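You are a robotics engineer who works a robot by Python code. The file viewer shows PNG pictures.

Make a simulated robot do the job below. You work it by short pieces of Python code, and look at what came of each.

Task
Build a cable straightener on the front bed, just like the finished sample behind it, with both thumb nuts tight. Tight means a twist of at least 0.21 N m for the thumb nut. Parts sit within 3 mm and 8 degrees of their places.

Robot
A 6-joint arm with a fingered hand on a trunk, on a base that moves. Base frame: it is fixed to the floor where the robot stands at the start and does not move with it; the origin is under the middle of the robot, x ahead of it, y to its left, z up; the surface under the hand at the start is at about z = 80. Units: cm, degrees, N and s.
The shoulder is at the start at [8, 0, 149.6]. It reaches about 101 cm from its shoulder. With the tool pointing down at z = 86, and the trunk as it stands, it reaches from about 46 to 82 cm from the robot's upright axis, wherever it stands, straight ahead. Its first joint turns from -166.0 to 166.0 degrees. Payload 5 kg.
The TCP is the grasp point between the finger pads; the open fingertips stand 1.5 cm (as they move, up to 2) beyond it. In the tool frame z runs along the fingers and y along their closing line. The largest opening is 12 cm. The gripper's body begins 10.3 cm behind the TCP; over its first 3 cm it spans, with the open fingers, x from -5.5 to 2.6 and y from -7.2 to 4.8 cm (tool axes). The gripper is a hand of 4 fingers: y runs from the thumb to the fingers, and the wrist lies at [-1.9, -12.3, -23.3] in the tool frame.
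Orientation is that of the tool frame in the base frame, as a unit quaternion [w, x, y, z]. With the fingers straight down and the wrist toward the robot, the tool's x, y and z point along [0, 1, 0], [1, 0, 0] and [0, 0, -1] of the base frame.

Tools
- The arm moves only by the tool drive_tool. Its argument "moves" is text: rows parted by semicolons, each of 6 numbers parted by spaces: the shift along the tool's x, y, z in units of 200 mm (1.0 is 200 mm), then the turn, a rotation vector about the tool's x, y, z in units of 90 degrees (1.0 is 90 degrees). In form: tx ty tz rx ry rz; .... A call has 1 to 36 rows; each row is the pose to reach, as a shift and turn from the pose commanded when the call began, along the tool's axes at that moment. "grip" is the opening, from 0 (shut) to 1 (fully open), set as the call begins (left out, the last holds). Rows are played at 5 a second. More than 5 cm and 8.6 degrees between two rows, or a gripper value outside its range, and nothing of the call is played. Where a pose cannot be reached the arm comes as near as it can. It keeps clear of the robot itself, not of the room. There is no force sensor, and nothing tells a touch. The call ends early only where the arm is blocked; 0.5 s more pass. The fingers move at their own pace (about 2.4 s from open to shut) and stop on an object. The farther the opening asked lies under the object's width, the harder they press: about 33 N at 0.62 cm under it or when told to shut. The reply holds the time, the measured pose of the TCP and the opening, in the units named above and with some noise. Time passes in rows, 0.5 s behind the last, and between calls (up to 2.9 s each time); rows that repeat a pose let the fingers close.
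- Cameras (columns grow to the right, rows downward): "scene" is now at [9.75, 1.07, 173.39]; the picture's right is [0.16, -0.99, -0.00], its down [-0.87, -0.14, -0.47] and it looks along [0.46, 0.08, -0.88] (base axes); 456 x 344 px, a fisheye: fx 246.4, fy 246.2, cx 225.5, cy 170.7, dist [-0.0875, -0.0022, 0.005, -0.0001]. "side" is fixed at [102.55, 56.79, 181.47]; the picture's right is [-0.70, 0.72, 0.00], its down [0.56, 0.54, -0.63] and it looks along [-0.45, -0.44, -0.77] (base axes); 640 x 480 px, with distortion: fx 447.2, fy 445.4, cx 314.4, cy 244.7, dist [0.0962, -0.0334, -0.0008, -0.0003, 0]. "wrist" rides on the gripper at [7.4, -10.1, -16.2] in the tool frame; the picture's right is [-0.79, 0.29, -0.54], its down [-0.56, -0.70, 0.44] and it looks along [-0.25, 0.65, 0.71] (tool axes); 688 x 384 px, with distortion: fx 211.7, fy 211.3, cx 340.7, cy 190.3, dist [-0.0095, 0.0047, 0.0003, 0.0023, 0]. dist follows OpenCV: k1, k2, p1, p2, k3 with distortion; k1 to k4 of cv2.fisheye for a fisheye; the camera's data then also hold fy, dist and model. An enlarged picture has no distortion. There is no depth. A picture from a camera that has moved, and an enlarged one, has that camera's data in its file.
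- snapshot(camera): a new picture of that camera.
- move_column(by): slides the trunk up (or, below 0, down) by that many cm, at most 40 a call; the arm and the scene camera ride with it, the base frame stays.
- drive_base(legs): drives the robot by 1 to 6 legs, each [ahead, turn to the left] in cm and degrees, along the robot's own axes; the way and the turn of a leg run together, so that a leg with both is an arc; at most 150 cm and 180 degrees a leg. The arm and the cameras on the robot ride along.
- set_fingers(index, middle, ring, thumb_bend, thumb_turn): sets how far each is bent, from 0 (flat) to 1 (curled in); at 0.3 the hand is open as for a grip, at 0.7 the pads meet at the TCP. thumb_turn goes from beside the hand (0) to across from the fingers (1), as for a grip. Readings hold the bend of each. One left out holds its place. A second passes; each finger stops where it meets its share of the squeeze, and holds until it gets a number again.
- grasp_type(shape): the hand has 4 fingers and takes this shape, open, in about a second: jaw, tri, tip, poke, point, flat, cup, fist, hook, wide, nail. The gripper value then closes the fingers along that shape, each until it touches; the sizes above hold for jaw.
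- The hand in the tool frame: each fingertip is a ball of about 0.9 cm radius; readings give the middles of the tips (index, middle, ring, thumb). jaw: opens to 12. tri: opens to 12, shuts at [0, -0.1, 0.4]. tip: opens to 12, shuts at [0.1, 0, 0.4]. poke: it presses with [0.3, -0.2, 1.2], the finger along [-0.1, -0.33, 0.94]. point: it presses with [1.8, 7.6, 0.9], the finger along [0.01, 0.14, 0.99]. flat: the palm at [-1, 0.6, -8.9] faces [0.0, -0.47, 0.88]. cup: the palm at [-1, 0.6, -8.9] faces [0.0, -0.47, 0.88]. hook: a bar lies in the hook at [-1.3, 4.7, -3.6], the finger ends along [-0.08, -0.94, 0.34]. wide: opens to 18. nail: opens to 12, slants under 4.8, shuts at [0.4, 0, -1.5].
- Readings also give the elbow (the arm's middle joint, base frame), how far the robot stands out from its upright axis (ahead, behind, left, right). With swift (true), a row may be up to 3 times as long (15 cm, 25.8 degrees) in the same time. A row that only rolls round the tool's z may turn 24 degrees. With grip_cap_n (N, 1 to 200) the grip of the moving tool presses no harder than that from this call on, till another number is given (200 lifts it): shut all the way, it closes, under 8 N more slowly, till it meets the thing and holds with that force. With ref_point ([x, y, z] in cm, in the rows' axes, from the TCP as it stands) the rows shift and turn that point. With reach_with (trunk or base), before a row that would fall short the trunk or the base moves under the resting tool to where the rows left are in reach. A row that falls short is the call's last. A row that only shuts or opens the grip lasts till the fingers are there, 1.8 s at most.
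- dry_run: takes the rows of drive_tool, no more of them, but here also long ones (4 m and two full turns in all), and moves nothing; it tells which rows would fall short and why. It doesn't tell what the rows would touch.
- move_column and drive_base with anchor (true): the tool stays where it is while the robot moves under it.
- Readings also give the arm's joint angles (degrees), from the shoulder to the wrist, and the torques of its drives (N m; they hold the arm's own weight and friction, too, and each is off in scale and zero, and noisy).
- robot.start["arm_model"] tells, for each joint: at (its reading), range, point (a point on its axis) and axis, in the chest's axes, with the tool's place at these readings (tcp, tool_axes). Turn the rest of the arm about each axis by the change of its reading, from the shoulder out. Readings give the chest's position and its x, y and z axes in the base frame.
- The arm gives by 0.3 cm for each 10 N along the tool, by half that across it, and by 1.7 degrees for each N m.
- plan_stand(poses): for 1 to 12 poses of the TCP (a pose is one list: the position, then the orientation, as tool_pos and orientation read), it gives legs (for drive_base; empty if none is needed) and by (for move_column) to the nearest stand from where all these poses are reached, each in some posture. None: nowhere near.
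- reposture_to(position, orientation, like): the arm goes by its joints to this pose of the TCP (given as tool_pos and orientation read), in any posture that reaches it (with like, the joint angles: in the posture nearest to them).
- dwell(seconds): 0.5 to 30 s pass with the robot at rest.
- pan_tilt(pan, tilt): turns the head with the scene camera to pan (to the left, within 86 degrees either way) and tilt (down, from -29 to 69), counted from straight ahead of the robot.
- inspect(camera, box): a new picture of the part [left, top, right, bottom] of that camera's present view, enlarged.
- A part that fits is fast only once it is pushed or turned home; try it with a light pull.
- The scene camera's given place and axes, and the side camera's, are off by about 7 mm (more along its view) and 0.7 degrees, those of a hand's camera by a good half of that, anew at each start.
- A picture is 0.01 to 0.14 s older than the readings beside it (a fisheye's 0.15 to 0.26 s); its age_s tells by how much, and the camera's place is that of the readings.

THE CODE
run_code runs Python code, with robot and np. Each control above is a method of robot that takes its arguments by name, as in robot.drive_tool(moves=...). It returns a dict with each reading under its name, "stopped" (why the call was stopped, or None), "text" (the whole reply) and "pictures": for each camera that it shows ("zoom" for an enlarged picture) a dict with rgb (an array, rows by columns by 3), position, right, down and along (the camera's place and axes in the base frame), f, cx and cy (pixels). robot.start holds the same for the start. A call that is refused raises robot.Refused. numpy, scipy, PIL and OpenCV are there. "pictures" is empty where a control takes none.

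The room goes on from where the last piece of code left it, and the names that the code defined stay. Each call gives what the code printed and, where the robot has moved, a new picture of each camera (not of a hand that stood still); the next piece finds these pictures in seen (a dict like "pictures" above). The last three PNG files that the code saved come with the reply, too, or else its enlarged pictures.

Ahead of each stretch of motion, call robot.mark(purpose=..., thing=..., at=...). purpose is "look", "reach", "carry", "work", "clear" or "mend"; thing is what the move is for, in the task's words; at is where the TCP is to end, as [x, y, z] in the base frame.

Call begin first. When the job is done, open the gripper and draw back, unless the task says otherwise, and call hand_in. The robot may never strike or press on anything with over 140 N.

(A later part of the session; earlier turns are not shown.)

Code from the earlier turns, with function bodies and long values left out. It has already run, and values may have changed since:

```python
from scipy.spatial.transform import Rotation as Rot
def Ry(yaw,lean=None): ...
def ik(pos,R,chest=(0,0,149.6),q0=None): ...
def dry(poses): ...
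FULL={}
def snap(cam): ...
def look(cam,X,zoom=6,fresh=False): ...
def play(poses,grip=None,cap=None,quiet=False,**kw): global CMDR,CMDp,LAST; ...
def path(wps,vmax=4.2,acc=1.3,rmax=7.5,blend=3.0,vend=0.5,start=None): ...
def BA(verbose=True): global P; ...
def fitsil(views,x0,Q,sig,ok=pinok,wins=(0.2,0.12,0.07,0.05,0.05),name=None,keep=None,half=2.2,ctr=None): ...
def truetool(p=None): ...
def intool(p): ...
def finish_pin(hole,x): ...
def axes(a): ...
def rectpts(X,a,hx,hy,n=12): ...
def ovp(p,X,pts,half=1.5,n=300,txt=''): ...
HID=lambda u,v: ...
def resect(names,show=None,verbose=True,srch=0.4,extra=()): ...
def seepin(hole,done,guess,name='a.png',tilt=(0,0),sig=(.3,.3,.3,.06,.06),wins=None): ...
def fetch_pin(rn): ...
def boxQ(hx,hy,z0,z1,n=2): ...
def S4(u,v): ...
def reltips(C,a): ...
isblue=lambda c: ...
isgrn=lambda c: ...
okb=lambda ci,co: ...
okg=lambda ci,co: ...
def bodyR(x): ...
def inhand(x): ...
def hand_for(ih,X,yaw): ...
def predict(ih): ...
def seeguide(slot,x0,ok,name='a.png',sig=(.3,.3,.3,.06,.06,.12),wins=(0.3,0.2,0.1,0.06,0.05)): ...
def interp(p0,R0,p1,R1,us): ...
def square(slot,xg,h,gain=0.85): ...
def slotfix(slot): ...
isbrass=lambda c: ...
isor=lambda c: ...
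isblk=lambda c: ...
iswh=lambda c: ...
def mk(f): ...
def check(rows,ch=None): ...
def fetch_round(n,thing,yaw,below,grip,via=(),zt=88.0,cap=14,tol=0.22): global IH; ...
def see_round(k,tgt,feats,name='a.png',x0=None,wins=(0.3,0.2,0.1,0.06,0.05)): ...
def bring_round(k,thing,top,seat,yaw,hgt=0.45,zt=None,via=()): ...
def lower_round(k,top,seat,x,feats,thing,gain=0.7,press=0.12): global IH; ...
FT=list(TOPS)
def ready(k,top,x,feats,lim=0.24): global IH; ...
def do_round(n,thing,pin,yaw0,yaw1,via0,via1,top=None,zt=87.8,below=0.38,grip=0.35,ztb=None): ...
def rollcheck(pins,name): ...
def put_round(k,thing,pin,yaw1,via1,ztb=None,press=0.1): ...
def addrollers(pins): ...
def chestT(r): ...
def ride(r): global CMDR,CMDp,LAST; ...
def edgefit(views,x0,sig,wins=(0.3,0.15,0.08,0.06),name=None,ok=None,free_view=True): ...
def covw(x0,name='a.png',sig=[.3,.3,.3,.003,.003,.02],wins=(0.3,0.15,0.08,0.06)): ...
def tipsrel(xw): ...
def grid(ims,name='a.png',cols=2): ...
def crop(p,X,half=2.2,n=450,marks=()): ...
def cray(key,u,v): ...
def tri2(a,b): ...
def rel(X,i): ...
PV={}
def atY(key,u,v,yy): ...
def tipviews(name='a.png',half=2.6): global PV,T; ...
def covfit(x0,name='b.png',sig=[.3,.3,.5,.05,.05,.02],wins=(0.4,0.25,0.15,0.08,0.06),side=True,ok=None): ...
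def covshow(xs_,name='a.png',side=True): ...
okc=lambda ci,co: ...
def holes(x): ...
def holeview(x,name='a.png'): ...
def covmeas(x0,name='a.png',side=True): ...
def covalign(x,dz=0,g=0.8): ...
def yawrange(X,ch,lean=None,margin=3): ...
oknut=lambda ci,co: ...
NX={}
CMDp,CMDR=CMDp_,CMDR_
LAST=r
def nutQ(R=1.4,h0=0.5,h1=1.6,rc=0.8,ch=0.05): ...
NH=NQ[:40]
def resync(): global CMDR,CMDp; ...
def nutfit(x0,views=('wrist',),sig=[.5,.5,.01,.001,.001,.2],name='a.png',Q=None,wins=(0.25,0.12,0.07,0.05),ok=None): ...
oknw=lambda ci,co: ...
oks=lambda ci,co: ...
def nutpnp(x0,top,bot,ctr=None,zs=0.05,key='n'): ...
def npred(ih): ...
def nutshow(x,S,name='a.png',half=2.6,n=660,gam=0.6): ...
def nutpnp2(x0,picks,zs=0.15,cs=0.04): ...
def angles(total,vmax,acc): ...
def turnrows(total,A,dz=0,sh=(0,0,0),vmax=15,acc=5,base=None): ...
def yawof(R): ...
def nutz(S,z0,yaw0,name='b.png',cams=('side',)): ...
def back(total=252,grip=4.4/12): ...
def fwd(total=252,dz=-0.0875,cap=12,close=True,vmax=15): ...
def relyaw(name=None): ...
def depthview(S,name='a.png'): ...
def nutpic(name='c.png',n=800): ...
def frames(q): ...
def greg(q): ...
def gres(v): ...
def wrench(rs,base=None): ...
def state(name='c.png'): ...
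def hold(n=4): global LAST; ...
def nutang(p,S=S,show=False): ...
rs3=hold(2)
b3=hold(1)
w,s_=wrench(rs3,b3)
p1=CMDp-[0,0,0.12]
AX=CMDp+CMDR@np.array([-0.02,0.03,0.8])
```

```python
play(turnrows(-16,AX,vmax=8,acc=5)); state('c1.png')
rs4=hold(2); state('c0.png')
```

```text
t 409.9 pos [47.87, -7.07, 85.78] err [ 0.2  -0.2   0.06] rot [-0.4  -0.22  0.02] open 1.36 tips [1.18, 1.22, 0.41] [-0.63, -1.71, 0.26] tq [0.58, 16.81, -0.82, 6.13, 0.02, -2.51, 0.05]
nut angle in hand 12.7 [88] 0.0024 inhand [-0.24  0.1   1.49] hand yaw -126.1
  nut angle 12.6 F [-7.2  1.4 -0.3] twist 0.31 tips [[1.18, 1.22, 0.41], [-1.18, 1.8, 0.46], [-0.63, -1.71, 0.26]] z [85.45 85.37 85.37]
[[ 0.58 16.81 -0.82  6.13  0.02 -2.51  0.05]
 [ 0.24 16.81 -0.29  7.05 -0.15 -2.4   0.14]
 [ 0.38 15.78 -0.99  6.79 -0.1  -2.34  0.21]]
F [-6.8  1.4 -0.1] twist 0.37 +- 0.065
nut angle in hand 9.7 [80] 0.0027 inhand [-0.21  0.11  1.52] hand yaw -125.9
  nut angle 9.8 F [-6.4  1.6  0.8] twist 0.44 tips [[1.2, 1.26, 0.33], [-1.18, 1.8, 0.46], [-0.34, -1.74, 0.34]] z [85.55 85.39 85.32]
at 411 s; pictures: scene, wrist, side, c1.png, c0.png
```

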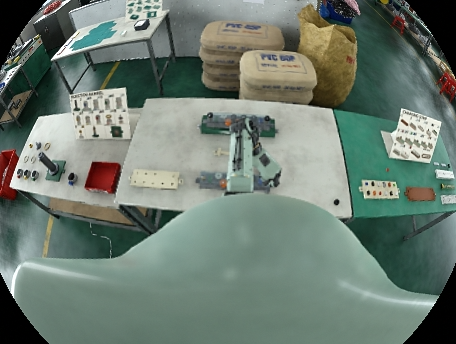

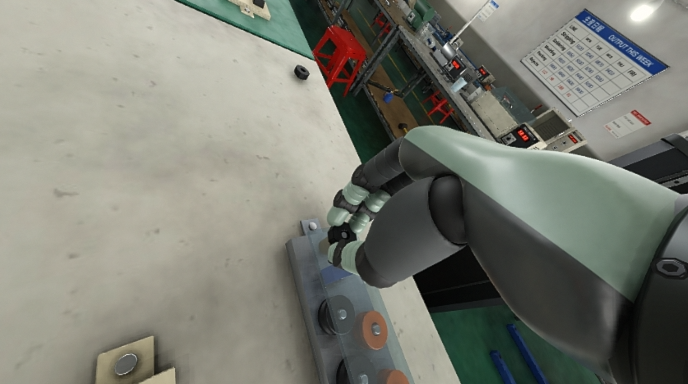

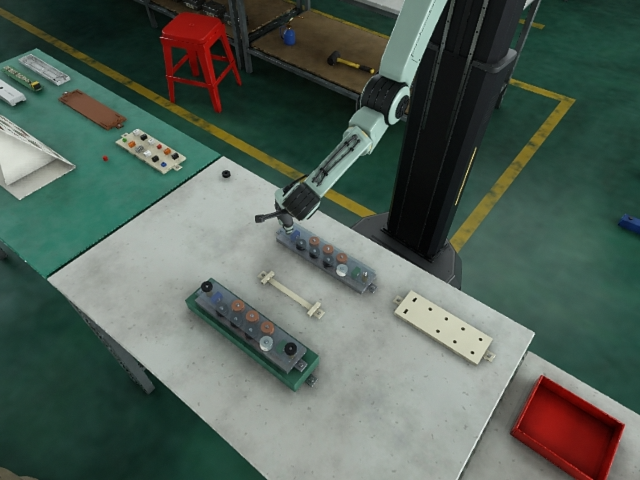

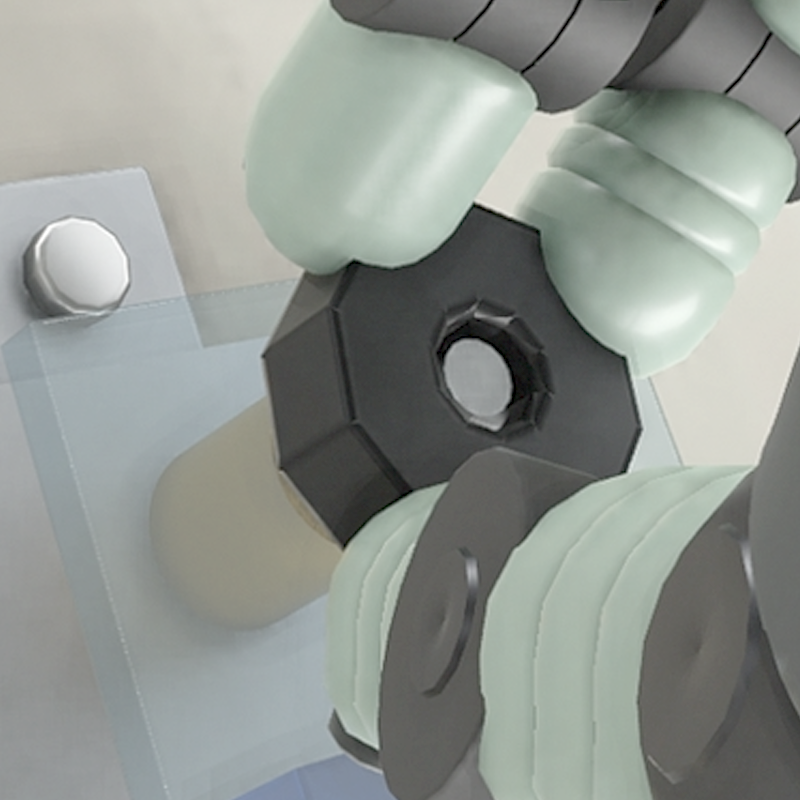

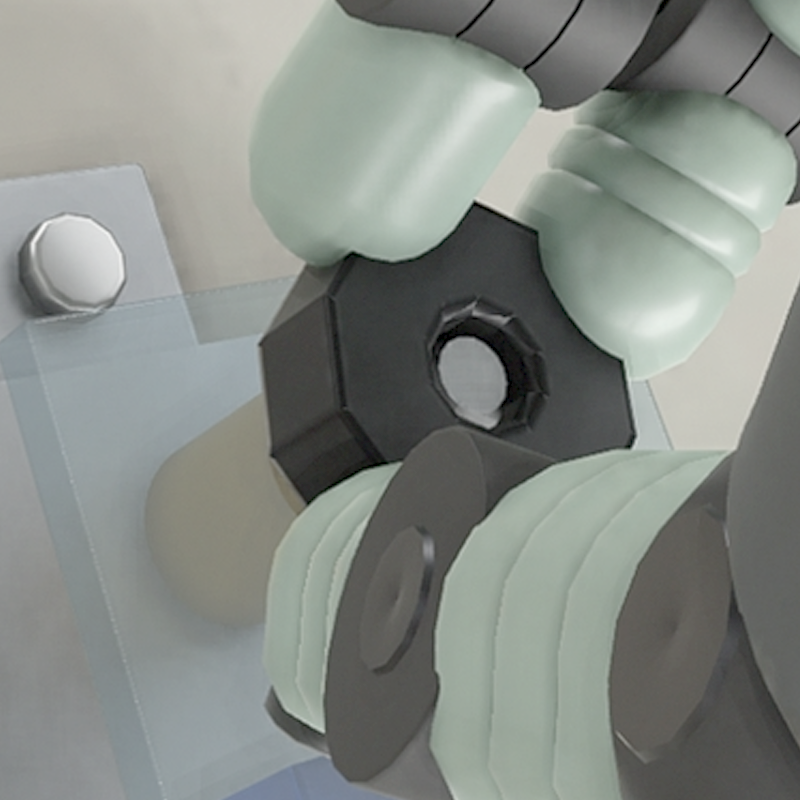

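```python
robot.mark(purpose='clear',thing='thumb nut',at=(CMDp+[0,0,3]).round(2).tolist())
play([(CMDp,CMDR),(CMDp,CMDR),(CMDp+[0,0,0.1],CMDR)],grip=4.3/12,cap=15)
if LAST['opening']<3.5: LAST=robot.dwell(seconds=0.5); FULL.clear()
state('c0.png')
snap('side'); p=look('side',NX['N1'][:3]+[0,0,1],6)
x,sd,nn,e=fitsil([p],NX['N1']-[0.1,0.08,0,0,0,0],NH,[.5,.5,.01,.001,.001,.5],ok=oknut,wins=(0.2,0.1,0.07)); print(np.round(x[:3],2),np.degrees(x[5]),nn,e); NX['N1']=x
X=x[:3]-[0.03,0.06,0]
robot.mark(purpose='reach',thing='thumb nut',at=[round(X[0],2),round(X[1],2),81.7])
Rn=Ry(5.4,[-1.5,0,0]); tg=X+[0,0,3.9]-Rn@np.array([0,0.05,0])-[-0.2,0,0]*np.array([0,0,0])
p0=CMDp.copy()
rows=path([(p0+[0,0,2.6],Rot.from_euler('z',8,degrees=True).as_matrix()@CMDR),(np.array([46.0,-22,89.3]),Ry(-65)),(np.array([44.0,-37.5,86.5]),Ry(-8,[-1.5,0,0])),(tg,Rn)],vmax=4.0,acc=1.2,rmax=8.2); print(len(rows),check(rows),dry(rows)['text'][:60]); print(np.round([r[0] for r in rows],1).tolist())
if LAST['opening']>3.5:
    play(rows)
    snap('wrist'); xn=nutfit(np.array([*X,0,0,x[5]]),('wrist',)); t_,R_=truetool(); print(t_-CMDp,LAST['fingertips'])
```

```text
t 413.0 pos [47.69, -6.9, 85.84] err [ 0.02 -0.03  0.02] rot [-0.27 -0.16 -0.49] open 4.38 tips [1.19, 3.0, 0.5] [0.08, -3.59, 0.32] tq [0.84, 18.65, -1.11, 7.52, -1.0, -0.8, 0.04]
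nut angle in hand 9.0 [211] 0.0032 inhand [-0.    0.17  1.78] hand yaw -126.5
  nut angle 8.5 F [-0.8  1.1  1.2] twist -0.08 tips [[1.19, 3.0, 0.5], [-1.12, 3.14, 0.41], [0.08, -3.59, 0.32]] z [85.63 85.68 85.41]
[ 43.6  -40.33  80.03] 23.57575638780576 [157] 0.006190074464387099
19 (np.float64(0.0), array([  -6.,    4.,   55.,  -39., -110.,  -71.]), array([ 54.,  25.,  94.,  37., -57., 126.])) every row is in reach
fingertips at the last pose, as now be
[[47.7, -6.9, 86.5], [47.7, -7.0, 87.9], [47.5, -8.5, 88.5], [47.2, -10.8, 88.6], [47.0, -13.0, 88.8], [46.7, -15.3, 88.9], [46.5, -17.6, 89.0], [46.2, -19.9, 89.2], [46.0, -22.2, 89.2], [45.7, -24.4, 88.9], [45.4, -26.5, 88.5], [45.1, -28.7, 88.1], [44.9, -30.9, 87.7], [44.6, -33.1, 87.3], [44.3, -35.3, 86.9], [44.0, -37.4, 86.3], [43.8, -38.9, 85.2], [43.6, -39.9, 84.3], [43.5, -40.4, 83.9]]
t 417.3 pos [43.29, -40.44, 83.76] err [-0.23 -0.05 -0.17] rot [ 0.09  0.21 -0.29] open 4.26 tips [1.19, 3.0, 0.5] [0.02, -3.18, 0.41] tq [1.23, 19.85, -0.9, 10.29, 1.16, 0.45, 0.15]
nut [ 43.74 -40.45  80.09] [-2.   0.  24.2] [213] 0.0053 inhand [-0.06  0.3   3.85]
[-0.16506973 -0.03688028  0.00909611] [[1.19, 3.0, 0.5], [-1.12, 3.14, 0.41], [-3.3, -0.83, -6.45], [0.02, -3.18, 0.41]]
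at 417 s; pictures: scene, wrist, side, c0.png, a.png
```

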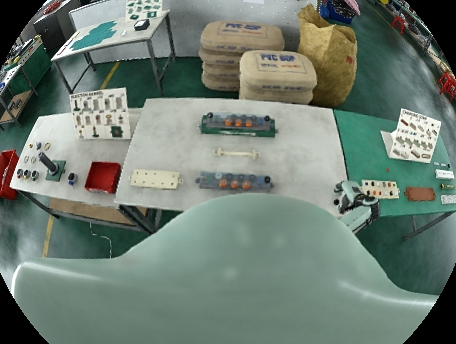

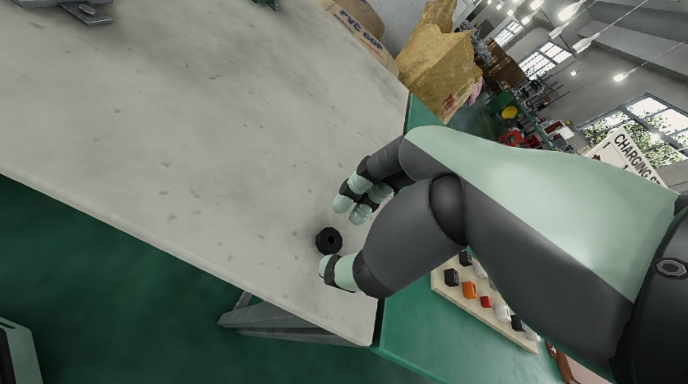

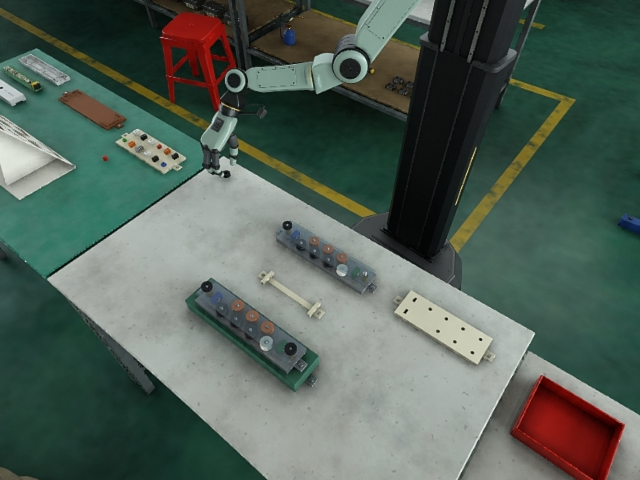

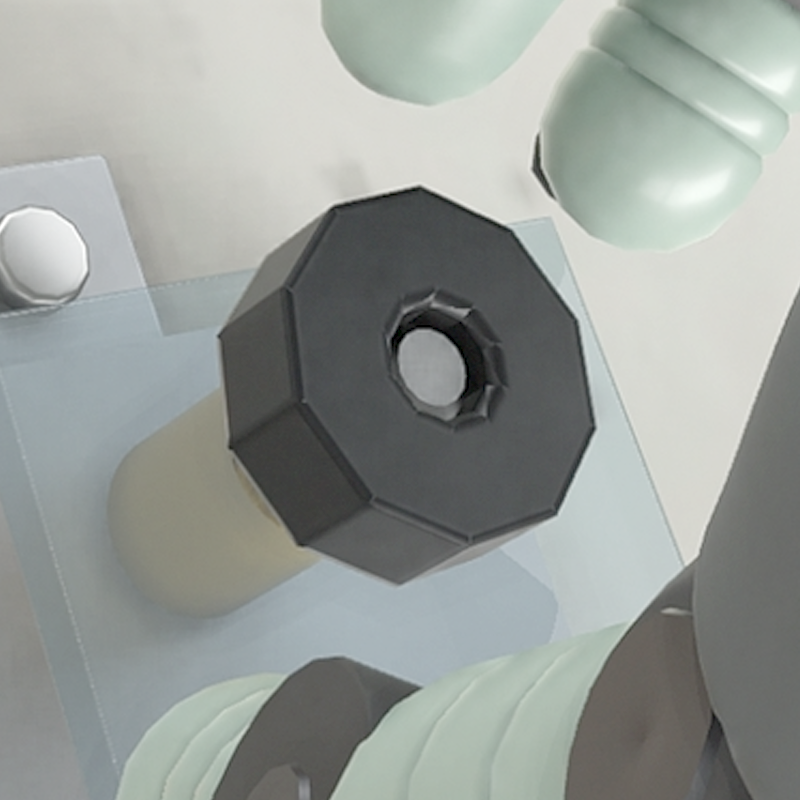

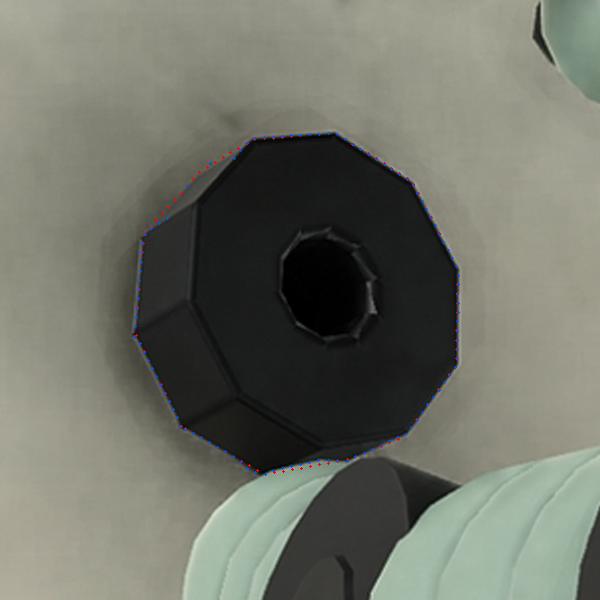

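```python
sh=CMDR@np.array([-0.05,0.22,0]); sh[2]=0
p0=CMDp.copy(); tg=p0+sh; tg[2]=p0[2]-2.13
rows=path([(p0+sh-[0,0,0.9],CMDR),(tg,CMDR)],vmax=1.2,acc=0.5); print(len(rows))
play(rows)
snap('wrist'); xn=nutfit(np.array([43.66,-40.42,80.03,0,0,xn[5]]),('wrist',),name=None); ih=inhand(xn)[0]
if abs(ih[0])<0.25 and abs(ih[1]-0.05)<0.25:
    play([(CMDp,CMDR)],grip=0,cap=15); print(LAST['fingertips'])
    snap('wrist'); xa=nutfit(xn,('wrist',),sig=[.5,.5,.03,.1,.1,.2],ok=oknw,name='a.png')
    xb=nutfit(xn+[-0.05,0.1,0,0,0,0],('side',),sig=[.5,.5,.03,.1,.1,.2],ok=oks,name='b.png',wins=(0.2,0.15,0.1,0.06))
```

```text
3
t 418.3 pos [43.44, -40.47, 81.75] err [-0.31 -0.05 -0.05] rot [ 0.08  0.37 -0.29] open 4.26 tips [1.19, 3.0, 0.5] [0.02, -3.18, 0.41] tq [0.52, 21.69, -1.14, 9.46, 1.28, 0.38, 0.14]
nut [ 43.52 -40.32  80.06] [-0.   0.  23.7] [206] 0.0035 inhand [ 0.13 -0.03  1.72]
t 420.2 pos [43.44, -40.46, 81.74] err [-0.31 -0.04 -0.06] rot [ 0.09  0.21 -0.29] open 1.67 tips [1.16, 1.65, 0.51] [-0.01, -2.18, 0.3] tq [1.34, 21.23, -0.41, 9.5, 1.24, 0.43, 0.12]
[[1.16, 1.65, 0.51], [-1.06, 1.59, 0.51], [-3.31, -0.82, -7.24], [-0.01, -2.18, 0.3]]
nut [ 43.55 -40.48  80.06] [-0.4  1.5 29.2] [100] 0.0035 inhand [-0.02 -0.    1.71]
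nut [ 43.62 -40.41  80.06] [ 1.8  4.1 28.7] [91] 0.0094 inhand [0.04 0.07 1.71]
at 420 s; pictures: scene, wrist, side, a.png, b.png
```

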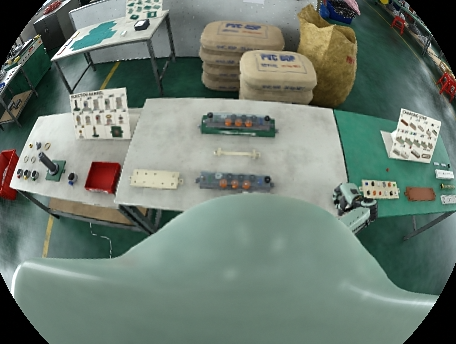

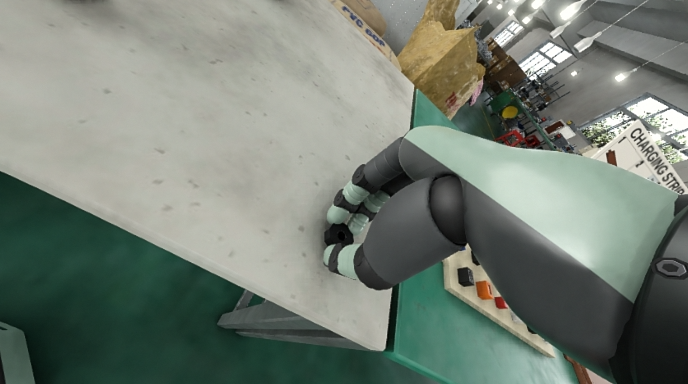

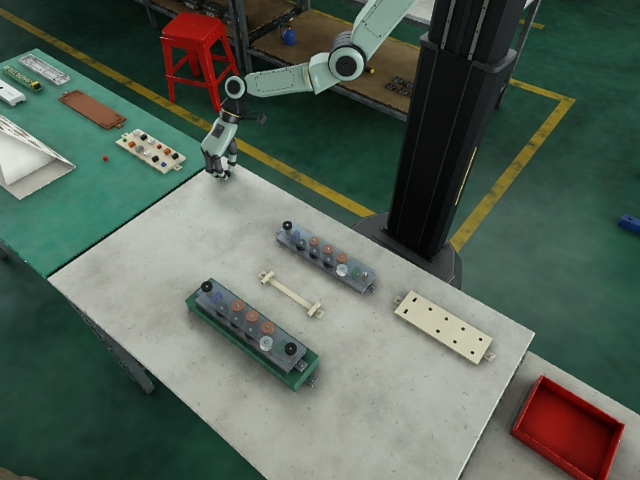

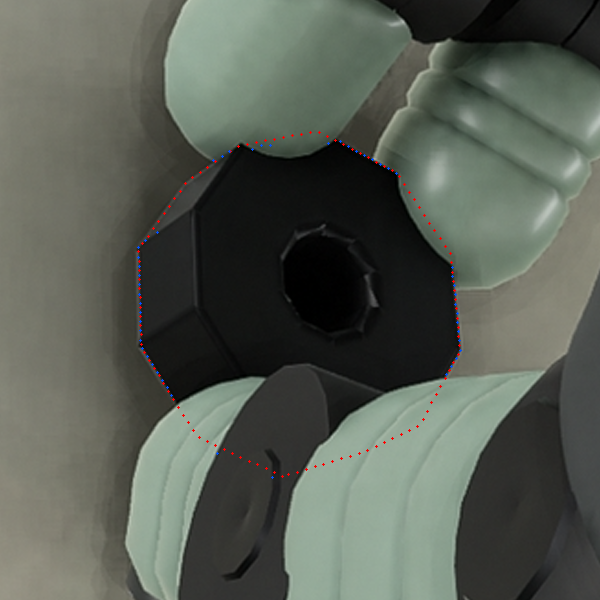

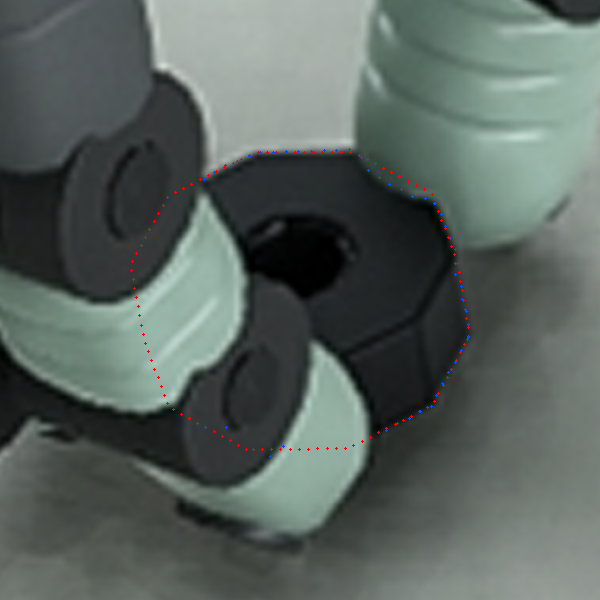

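```python
xm=xa.copy(); xm[:2]=(xa[:2]+xb[:2])/2; xm[3:5]=np.radians([1.5,2.3]); ihn=inhand(xm); print(np.round(ihn[0],2),np.round(np.degrees(ihn[1][:2,2]),1))
S=P['studL']
def handat(yaw,zb_,ih=None,axis=None):
    ih=ihn[0] if ih is None else ih; ax=ihn[1][:,2] if axis is None else axis
    R=Ry(yaw); a=R@ax; R=Rot.from_rotvec([a[1],-a[0],0]).as_matrix()@R
    return np.array([S[0],S[1],zb_])-R@ih,R
LEAN=np.array([0,np.sin(np.radians(2.6)),-np.cos(np.radians(2.6))])
ch=LAST['chest position']
for nm,zb_,ax in (('hover',86.2,None),('first',84.55,None),('last',84.05,LEAN)):
    q0=ik(*handat(0,zb_,axis=ax),ch,np.array([-28,0,0,96,-18,-63,31.]))[0]
    for sg in (1,-1):
        q=q0;o=[]
        for a in range(0,181,6):
            q,e,_=ik(*handat(sg*a,zb_,axis=ax),ch,q)
            if a>=102 and a%12==0: o.append((sg*a,np.round(q[[3,5,6]]).astype(int).tolist(),round(float(e),1)))
        print(nm,o)
```

```text
[0.01 0.03 1.71] [2.5 2.3]
hover [(108, [64, -96, -97], 0.0), (120, [57, -100, -107], 0.0), (132, [49, -103, -118], 0.0), (144, [40, -105, -129], 0.0), (156, [30, -105, -140], 0.0), (168, [17, -102, -151], 0.0), (180, [15, -103, -159], 0.6)]
hover [(-108, [51, -112, 140], 0.0), (-120, [42, -113, 152], 0.0), (-132, [33, -111, 163], 0.0), (-144, [22, -107, 172], 0.9), (-156, [16, -105, 172], 5.9), (-168, [8, -100, 172], 10.5), (-180, [7, -99, 172], 14.8)]
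first [(108, [61, -94, -99], 0.0), (120, [53, -98, -109], 0.0), (132, [44, -100, -120], 0.0), (144, [33, -101, -131], 0.0), (156, [16, -97, -143], 0.0), (168, [16, -100, -151], 1.0), (180, [16, -102, -160], 1.5)]
first [(-108, [46, -109, 142], 0.0), (-120, [36, -109, 154], 0.0), (-132, [23, -105, 165], 0.0), (-144, [10, -100, 172], 1.2), (-156, [10, -101, 172], 5.9), (-168, [10, -100, 172], 10.8), (-180, [8, -98, 172], 15.3)]
last [(108, [63, -92, -101], 0.0), (120, [55, -96, -111], 0.0), (132, [46, -99, -122], 0.0), (144, [36, -101, -133], 0.0), (156, [22, -98, -144], 0.0), (168, [8, -95, -155], 0.9), (180, [8, -97, -163], 1.6)]
last [(-108, [41, -108, 142], 0.0), (-120, [30, -106, 153], 0.0), (-132, [8, -97, 164], 0.3), (-144, [8, -99, 172], 1.3), (-156, [8, -99, 172], 5.0), (-168, [8, -99, 172], 9.7), (-180, [4, -95, 172], 13.9)]
at 420 s; pictures: none, as the robot has not moved
```

```python
tg,Rt=handat(140,S[2]+0.75)
robot.mark(purpose='carry',thing='thumb nut',at=(tg-[0,0,1.45]).round(2).tolist())
p0=CMDp.copy()
wps=[(p0+[0,0.5,3.0],Ry(7,[-1.5,0,0])),(np.array([43.8,-24,89.0]),Ry(35,[-1.5,0,0])),(np.array([44.9,15.5,89.2]),handat(128,0)[1]),(tg-[-0.1,0,0],Rt)]
rows=path(wps,vmax=4.2,acc=1.1,rmax=8.0); print(len(rows),check(rows),dry(rows)['text'][:30])
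play(rows+[rows[-1]])
print(LAST['fingertips'],LAST['chest position'],LAST['joint angles'])
ob=resect(['bearL','rearR','rearL','restL','restR','pearL','studR'],show='c.png')
xq=npred(ihn); print(np.round(xq[:3]-S,2),np.round(np.degrees(xq[3:]),1))
nutshow(xq,S)
```

```text
21 (np.float64(0.0), array([ -13.,   14.,   42.,   30., -108., -125.]), array([ 54.,  36.,  81.,  38., -62., -72.])) every row is in reach
fingerti
t 424.9 pos [45.22, 19.49, 87.54] err [-0.11 -0.09 -0.22] rot [-0.   0.6 -0.2] open 1.72 tips [1.16, 1.51, 0.47] [0.05, -2.1, 0.32] tq [0.44, 23.24, -0.81, 8.71, 1.12, -0.88, 0.12]
[[1.16, 1.51, 0.47], [-1.15, 1.65, 0.45], [-3.28, -0.48, -7.62], [0.05, -2.1, 0.32]] [-8.88, -0.13, 151.54] [-12.3, 36.4, 0.0, 41.4, 30.2, -104.0, -125.4]
resect [] [0. 0. 0. 0. 0. 0.] rms None
[ 0.1  -0.01  0.75] [  0.5  -0.  -16.1]
at 425 s; pictures: scene, wrist, side, a.png
```

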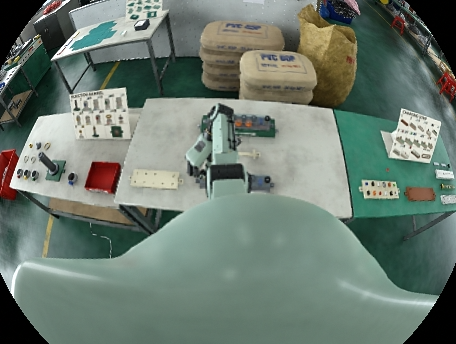

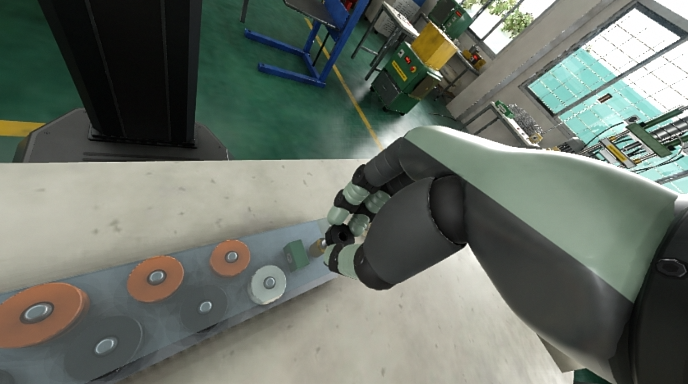

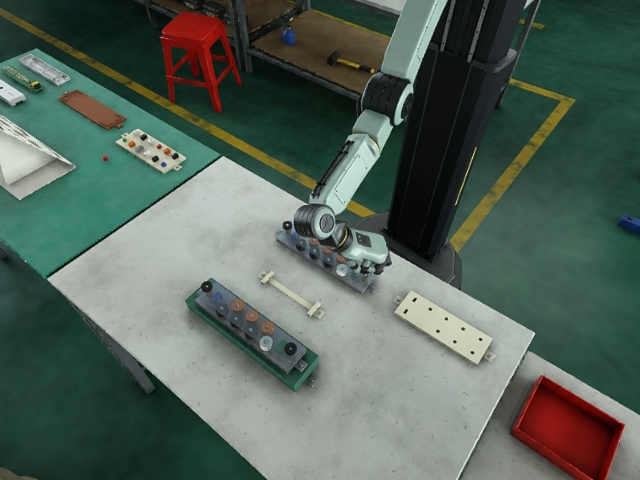

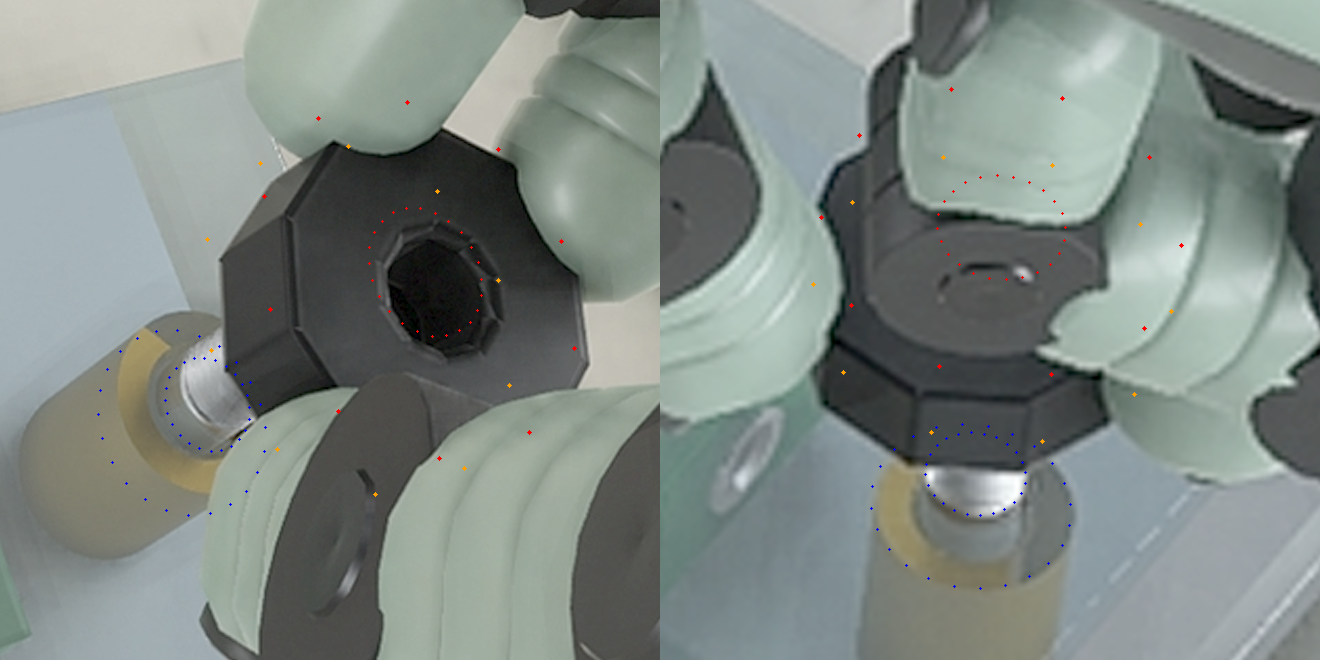

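```python
picks_old={k:PV[k] for k in ('n','ns')}
ob=resect(FT,show='c.png')
t_,R_=truetool(); print(np.round(t_-CMDp,2))
x0=npred(ihn); x0[:2]+=[0.15,-0.2]
xq=nutpnp2(x0,{'n':([(286,217),(295,329),(577,275),(589,361)],[(220,261),(225,368)],(439,291)),'ns':([(255,394),(370,398),(172,335)],[(253,464),(362,467),(160,400)],None)},zs=0.2)
nutshow(xq,S)
```

```text
resect ['RH1', 'RG1', 'RG2', 'RG3'] [-0.085  0.165 -0.044 -0.01  -0.017 -0.016] rms 0.33
[ 0.15 -0.12 -0.1 ]
pnp [ 0.38 -0.03  0.64] [  0.9   0.5 -15.3] sd [0.02 0.04 0.05] [0.9 1. ] off [ 3.2 -3. ] res [-5.0, -1.0, -5.0, 1.0, -2.0, -18.0, 0.0, 4.0, 2.0, -3.0, 4.0, 2.0, 3.0, -1.0, 3.0, 1.0, 0.0, 4.0, -2.0, -0.0, -3.0, -4.0, -1.0, 0.0, 2.0, -0.0] inhand [-0.15 -0.03  1.71] [1.9 2.2]
at 425 s; pictures: c.png, a.png
```

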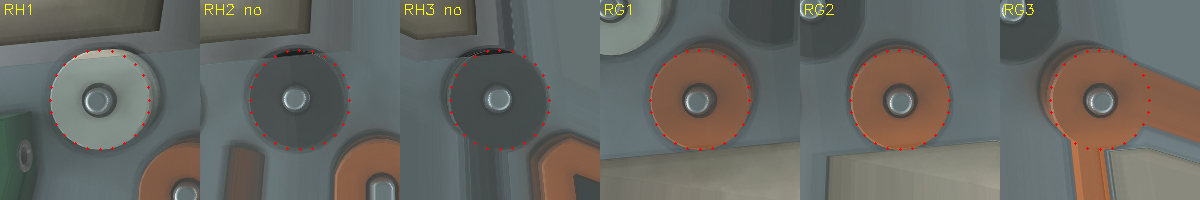

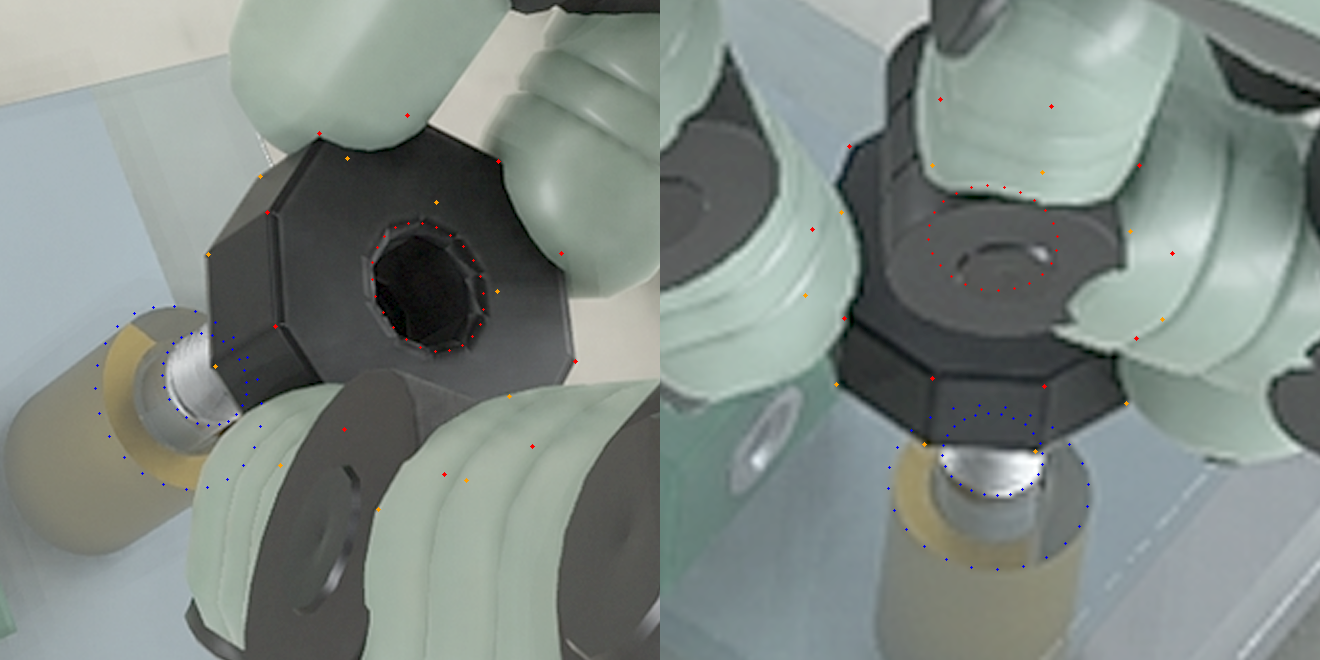

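```python
ihn=inhand(xq)
p0=CMDp.copy(); sh=(S-xq[:3])*[0.8,0.8,0]
rows=[(p0+sh*a+[0,0,-b],CMDR) for a,b in ((0.5,0.1),(0.9,0.3),(1,0.48),(1,0.55),(1,0.55))]
play(rows)
ob=resect(FT); xq=npred(ihn); print(np.round(xq[:3]-S,2),np.round(np.degrees(xq[3:]),1))
nutshow(xq,S)
```

```text
t 426.0 pos [45.14, 19.66, 87.01] err [ 0.12  0.05 -0.2 ] rot [-0.    0.6  -0.31] open 1.71 tips [1.16, 1.51, 0.47] [0.05, -2.1, 0.32] tq [0.95, 23.26, -0.83, 8.72, 1.1, -0.81, 0.11]
resect ['RH1', 'RG1', 'RG2', 'RG3'] [ 0.018  0.103 -0.018 -0.015  0.003 -0.004] rms 0.22
[ 0.11 -0.03  0.05] [  0.9   0.3 -15.3]
at 426 s; pictures: scene, wrist, side, a.png
```

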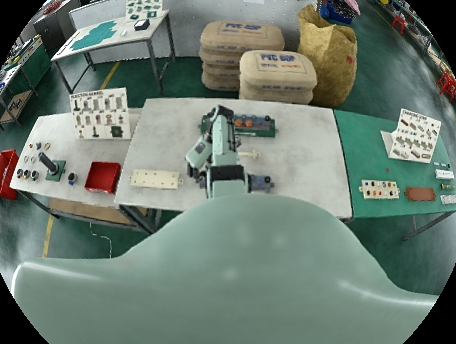

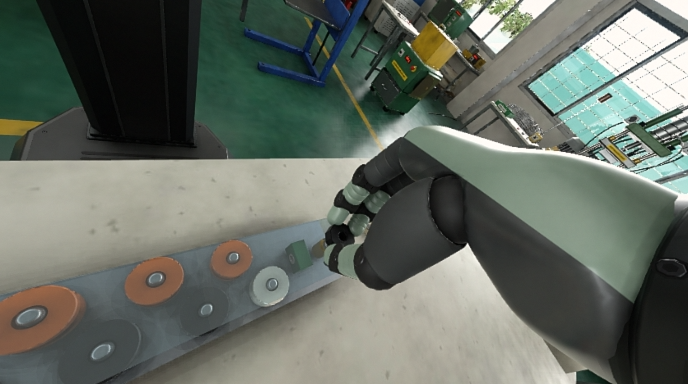

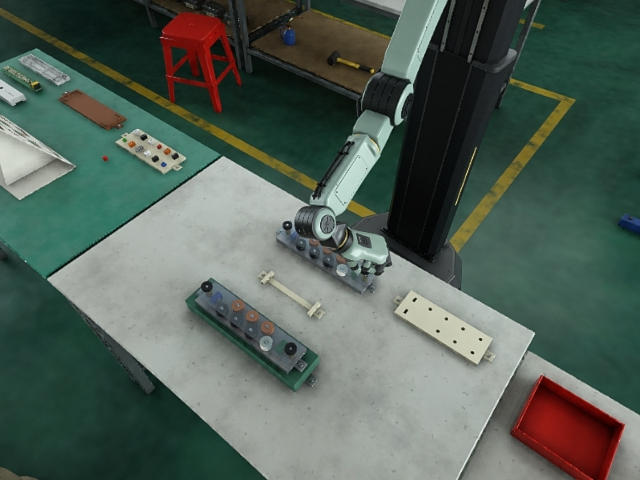

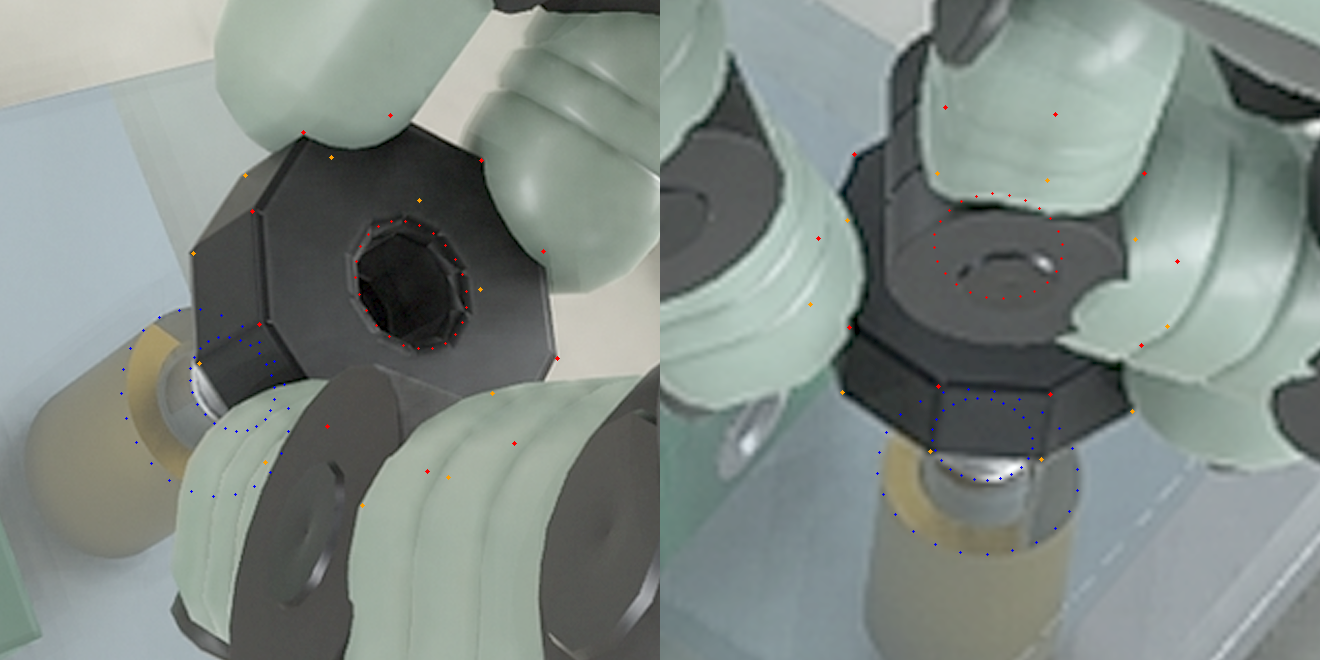

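```python
p0=CMDp.copy(); sh=np.array([-0.09,0.02,0])
rows=[(p0+sh+[0,0,-b],CMDR) for b in (0.04,0.18,0.38,0.58,0.72,0.76)]
play(rows)
w,s_=wrench(LAST); print('F',np.round(w[:3],1),LAST['fingertips'])
ob=resect(FT); xq=npred(ihn); print(np.round(xq[:3]-S,2),np.round(np.degrees(xq[3:]),1))
nutshow(xq,S)
```

```text
t 427.4 pos [45.07, 19.7, 86.36] err [ 0.14  0.07 -0.09] rot [-0.    0.6  -0.31] open 1.71 tips [1.16, 1.51, 0.47] [0.05, -2.1, 0.32] tq [-0.12, 23.38, -1.04, 8.04, 1.17, -0.65, 0.0]
F [-0.8  0.3  0.4] [[1.16, 1.51, 0.47], [-1.17, 1.75, 0.59], [-3.28, -0.48, -7.62], [0.05, -2.1, 0.32]]
resect ['RH1', 'RG1', 'RG2', 'RG3'] [ 0.03  -0.01  -0.067 -0.002 -0.002 -0.001] rms 0.29
[ 0.04  0.05 -0.61] [  0.9   0.4 -15.3]
at 427 s; pictures: scene, wrist, side, a.png
```

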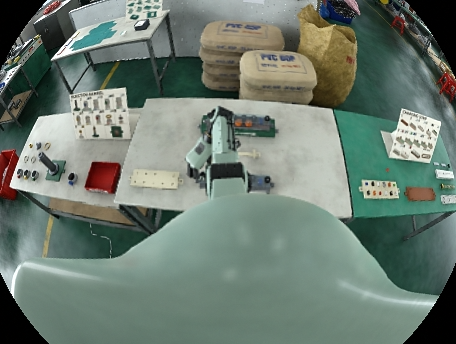

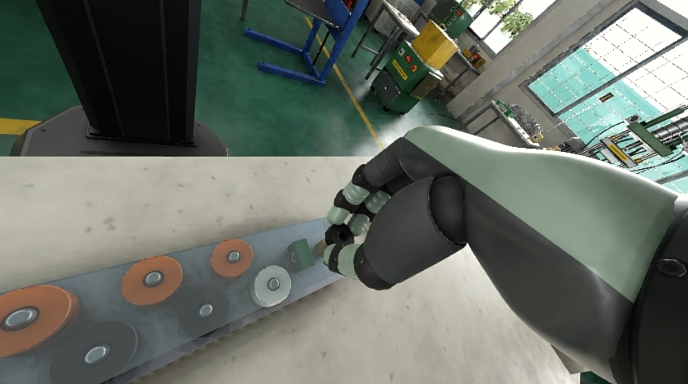

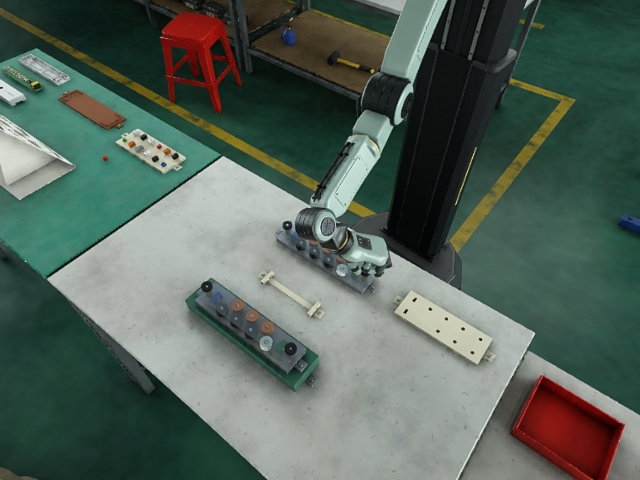

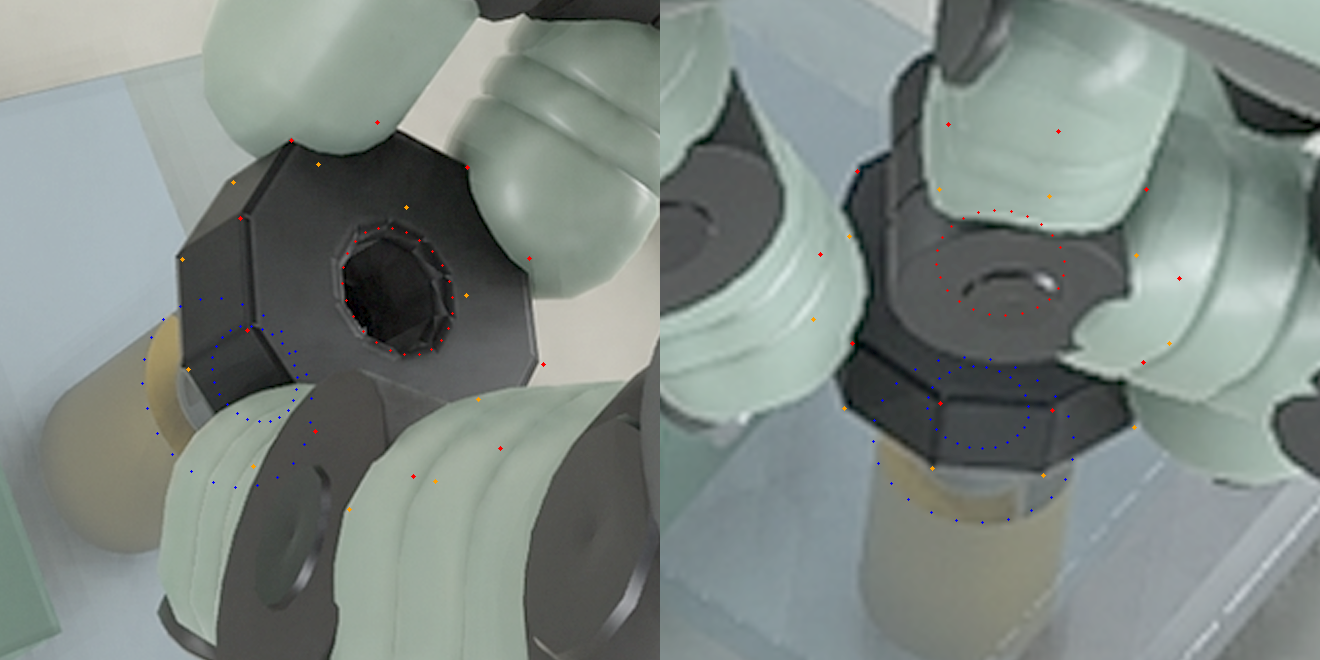

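```python
robot.mark(purpose='work',thing='thumb nut',at=[45.09,19.58,85.75])
A=CMDp+CMDR@np.array([-0.08,0.05,1.2]); print(np.round(A-S,2),yawof(CMDR))
rows=turnrows(-256,A,dz=-0.09,sh=(-0.02,-0.03,-0.2),vmax=14,acc=3.5); print(len(rows),check(rows),dry(rows)['text'][:30])
play(rows)
w,s_=wrench(LAST); print('F',np.round(w[:3],1),round(w[5],2),LAST['fingertips'])
ob=resect(['bearL','rearR','restL','restR','pearL']+FT); xq=npred(ihn); print(np.round(xq[:3]-S,2),np.round(np.degrees(xq[3:]),1))
nutshow(xq,S)
```

```text
[-0.22  0.13 -0.05] 139.94998377655554
22 (np.float64(0.0), array([ -39.,   -3.,   40.,  -39., -109., -124.]), array([ -8.,  36.,  96.,  39., -55., 150.])) would fall short: row 15, 16, 
t 432.4 pos [45.17, 19.64, 86.15] err [ 0.25 -0.12 -0.01] rot [-0.6  -0.24 -0.49] open 1.74 tips [1.16, 1.51, 0.47] [-0.03, -1.99, 0.35] tq [0.3, 22.38, -0.68, 7.72, 0.01, -0.2, 0.11]
F [-0.8 -2.4  3.3] 0.15 [[1.16, 1.51, 0.47], [-1.11, 1.72, 0.54], [-3.28, -0.48, -7.62], [-0.03, -1.99, 0.35]]
resect ['bearL', 'rearR', 'restL', 'RH1', 'RH2', 'RH3', 'RH4', 'RG1', 'RG2', 'RG3'] [-0.2    0.     0.065  0.039 -0.072 -0.213] rms 0.73
[ 0.04  0.04 -0.83] [-0.5  0.8 16.6]
at 432 s; pictures: scene, wrist, side, a.png
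```

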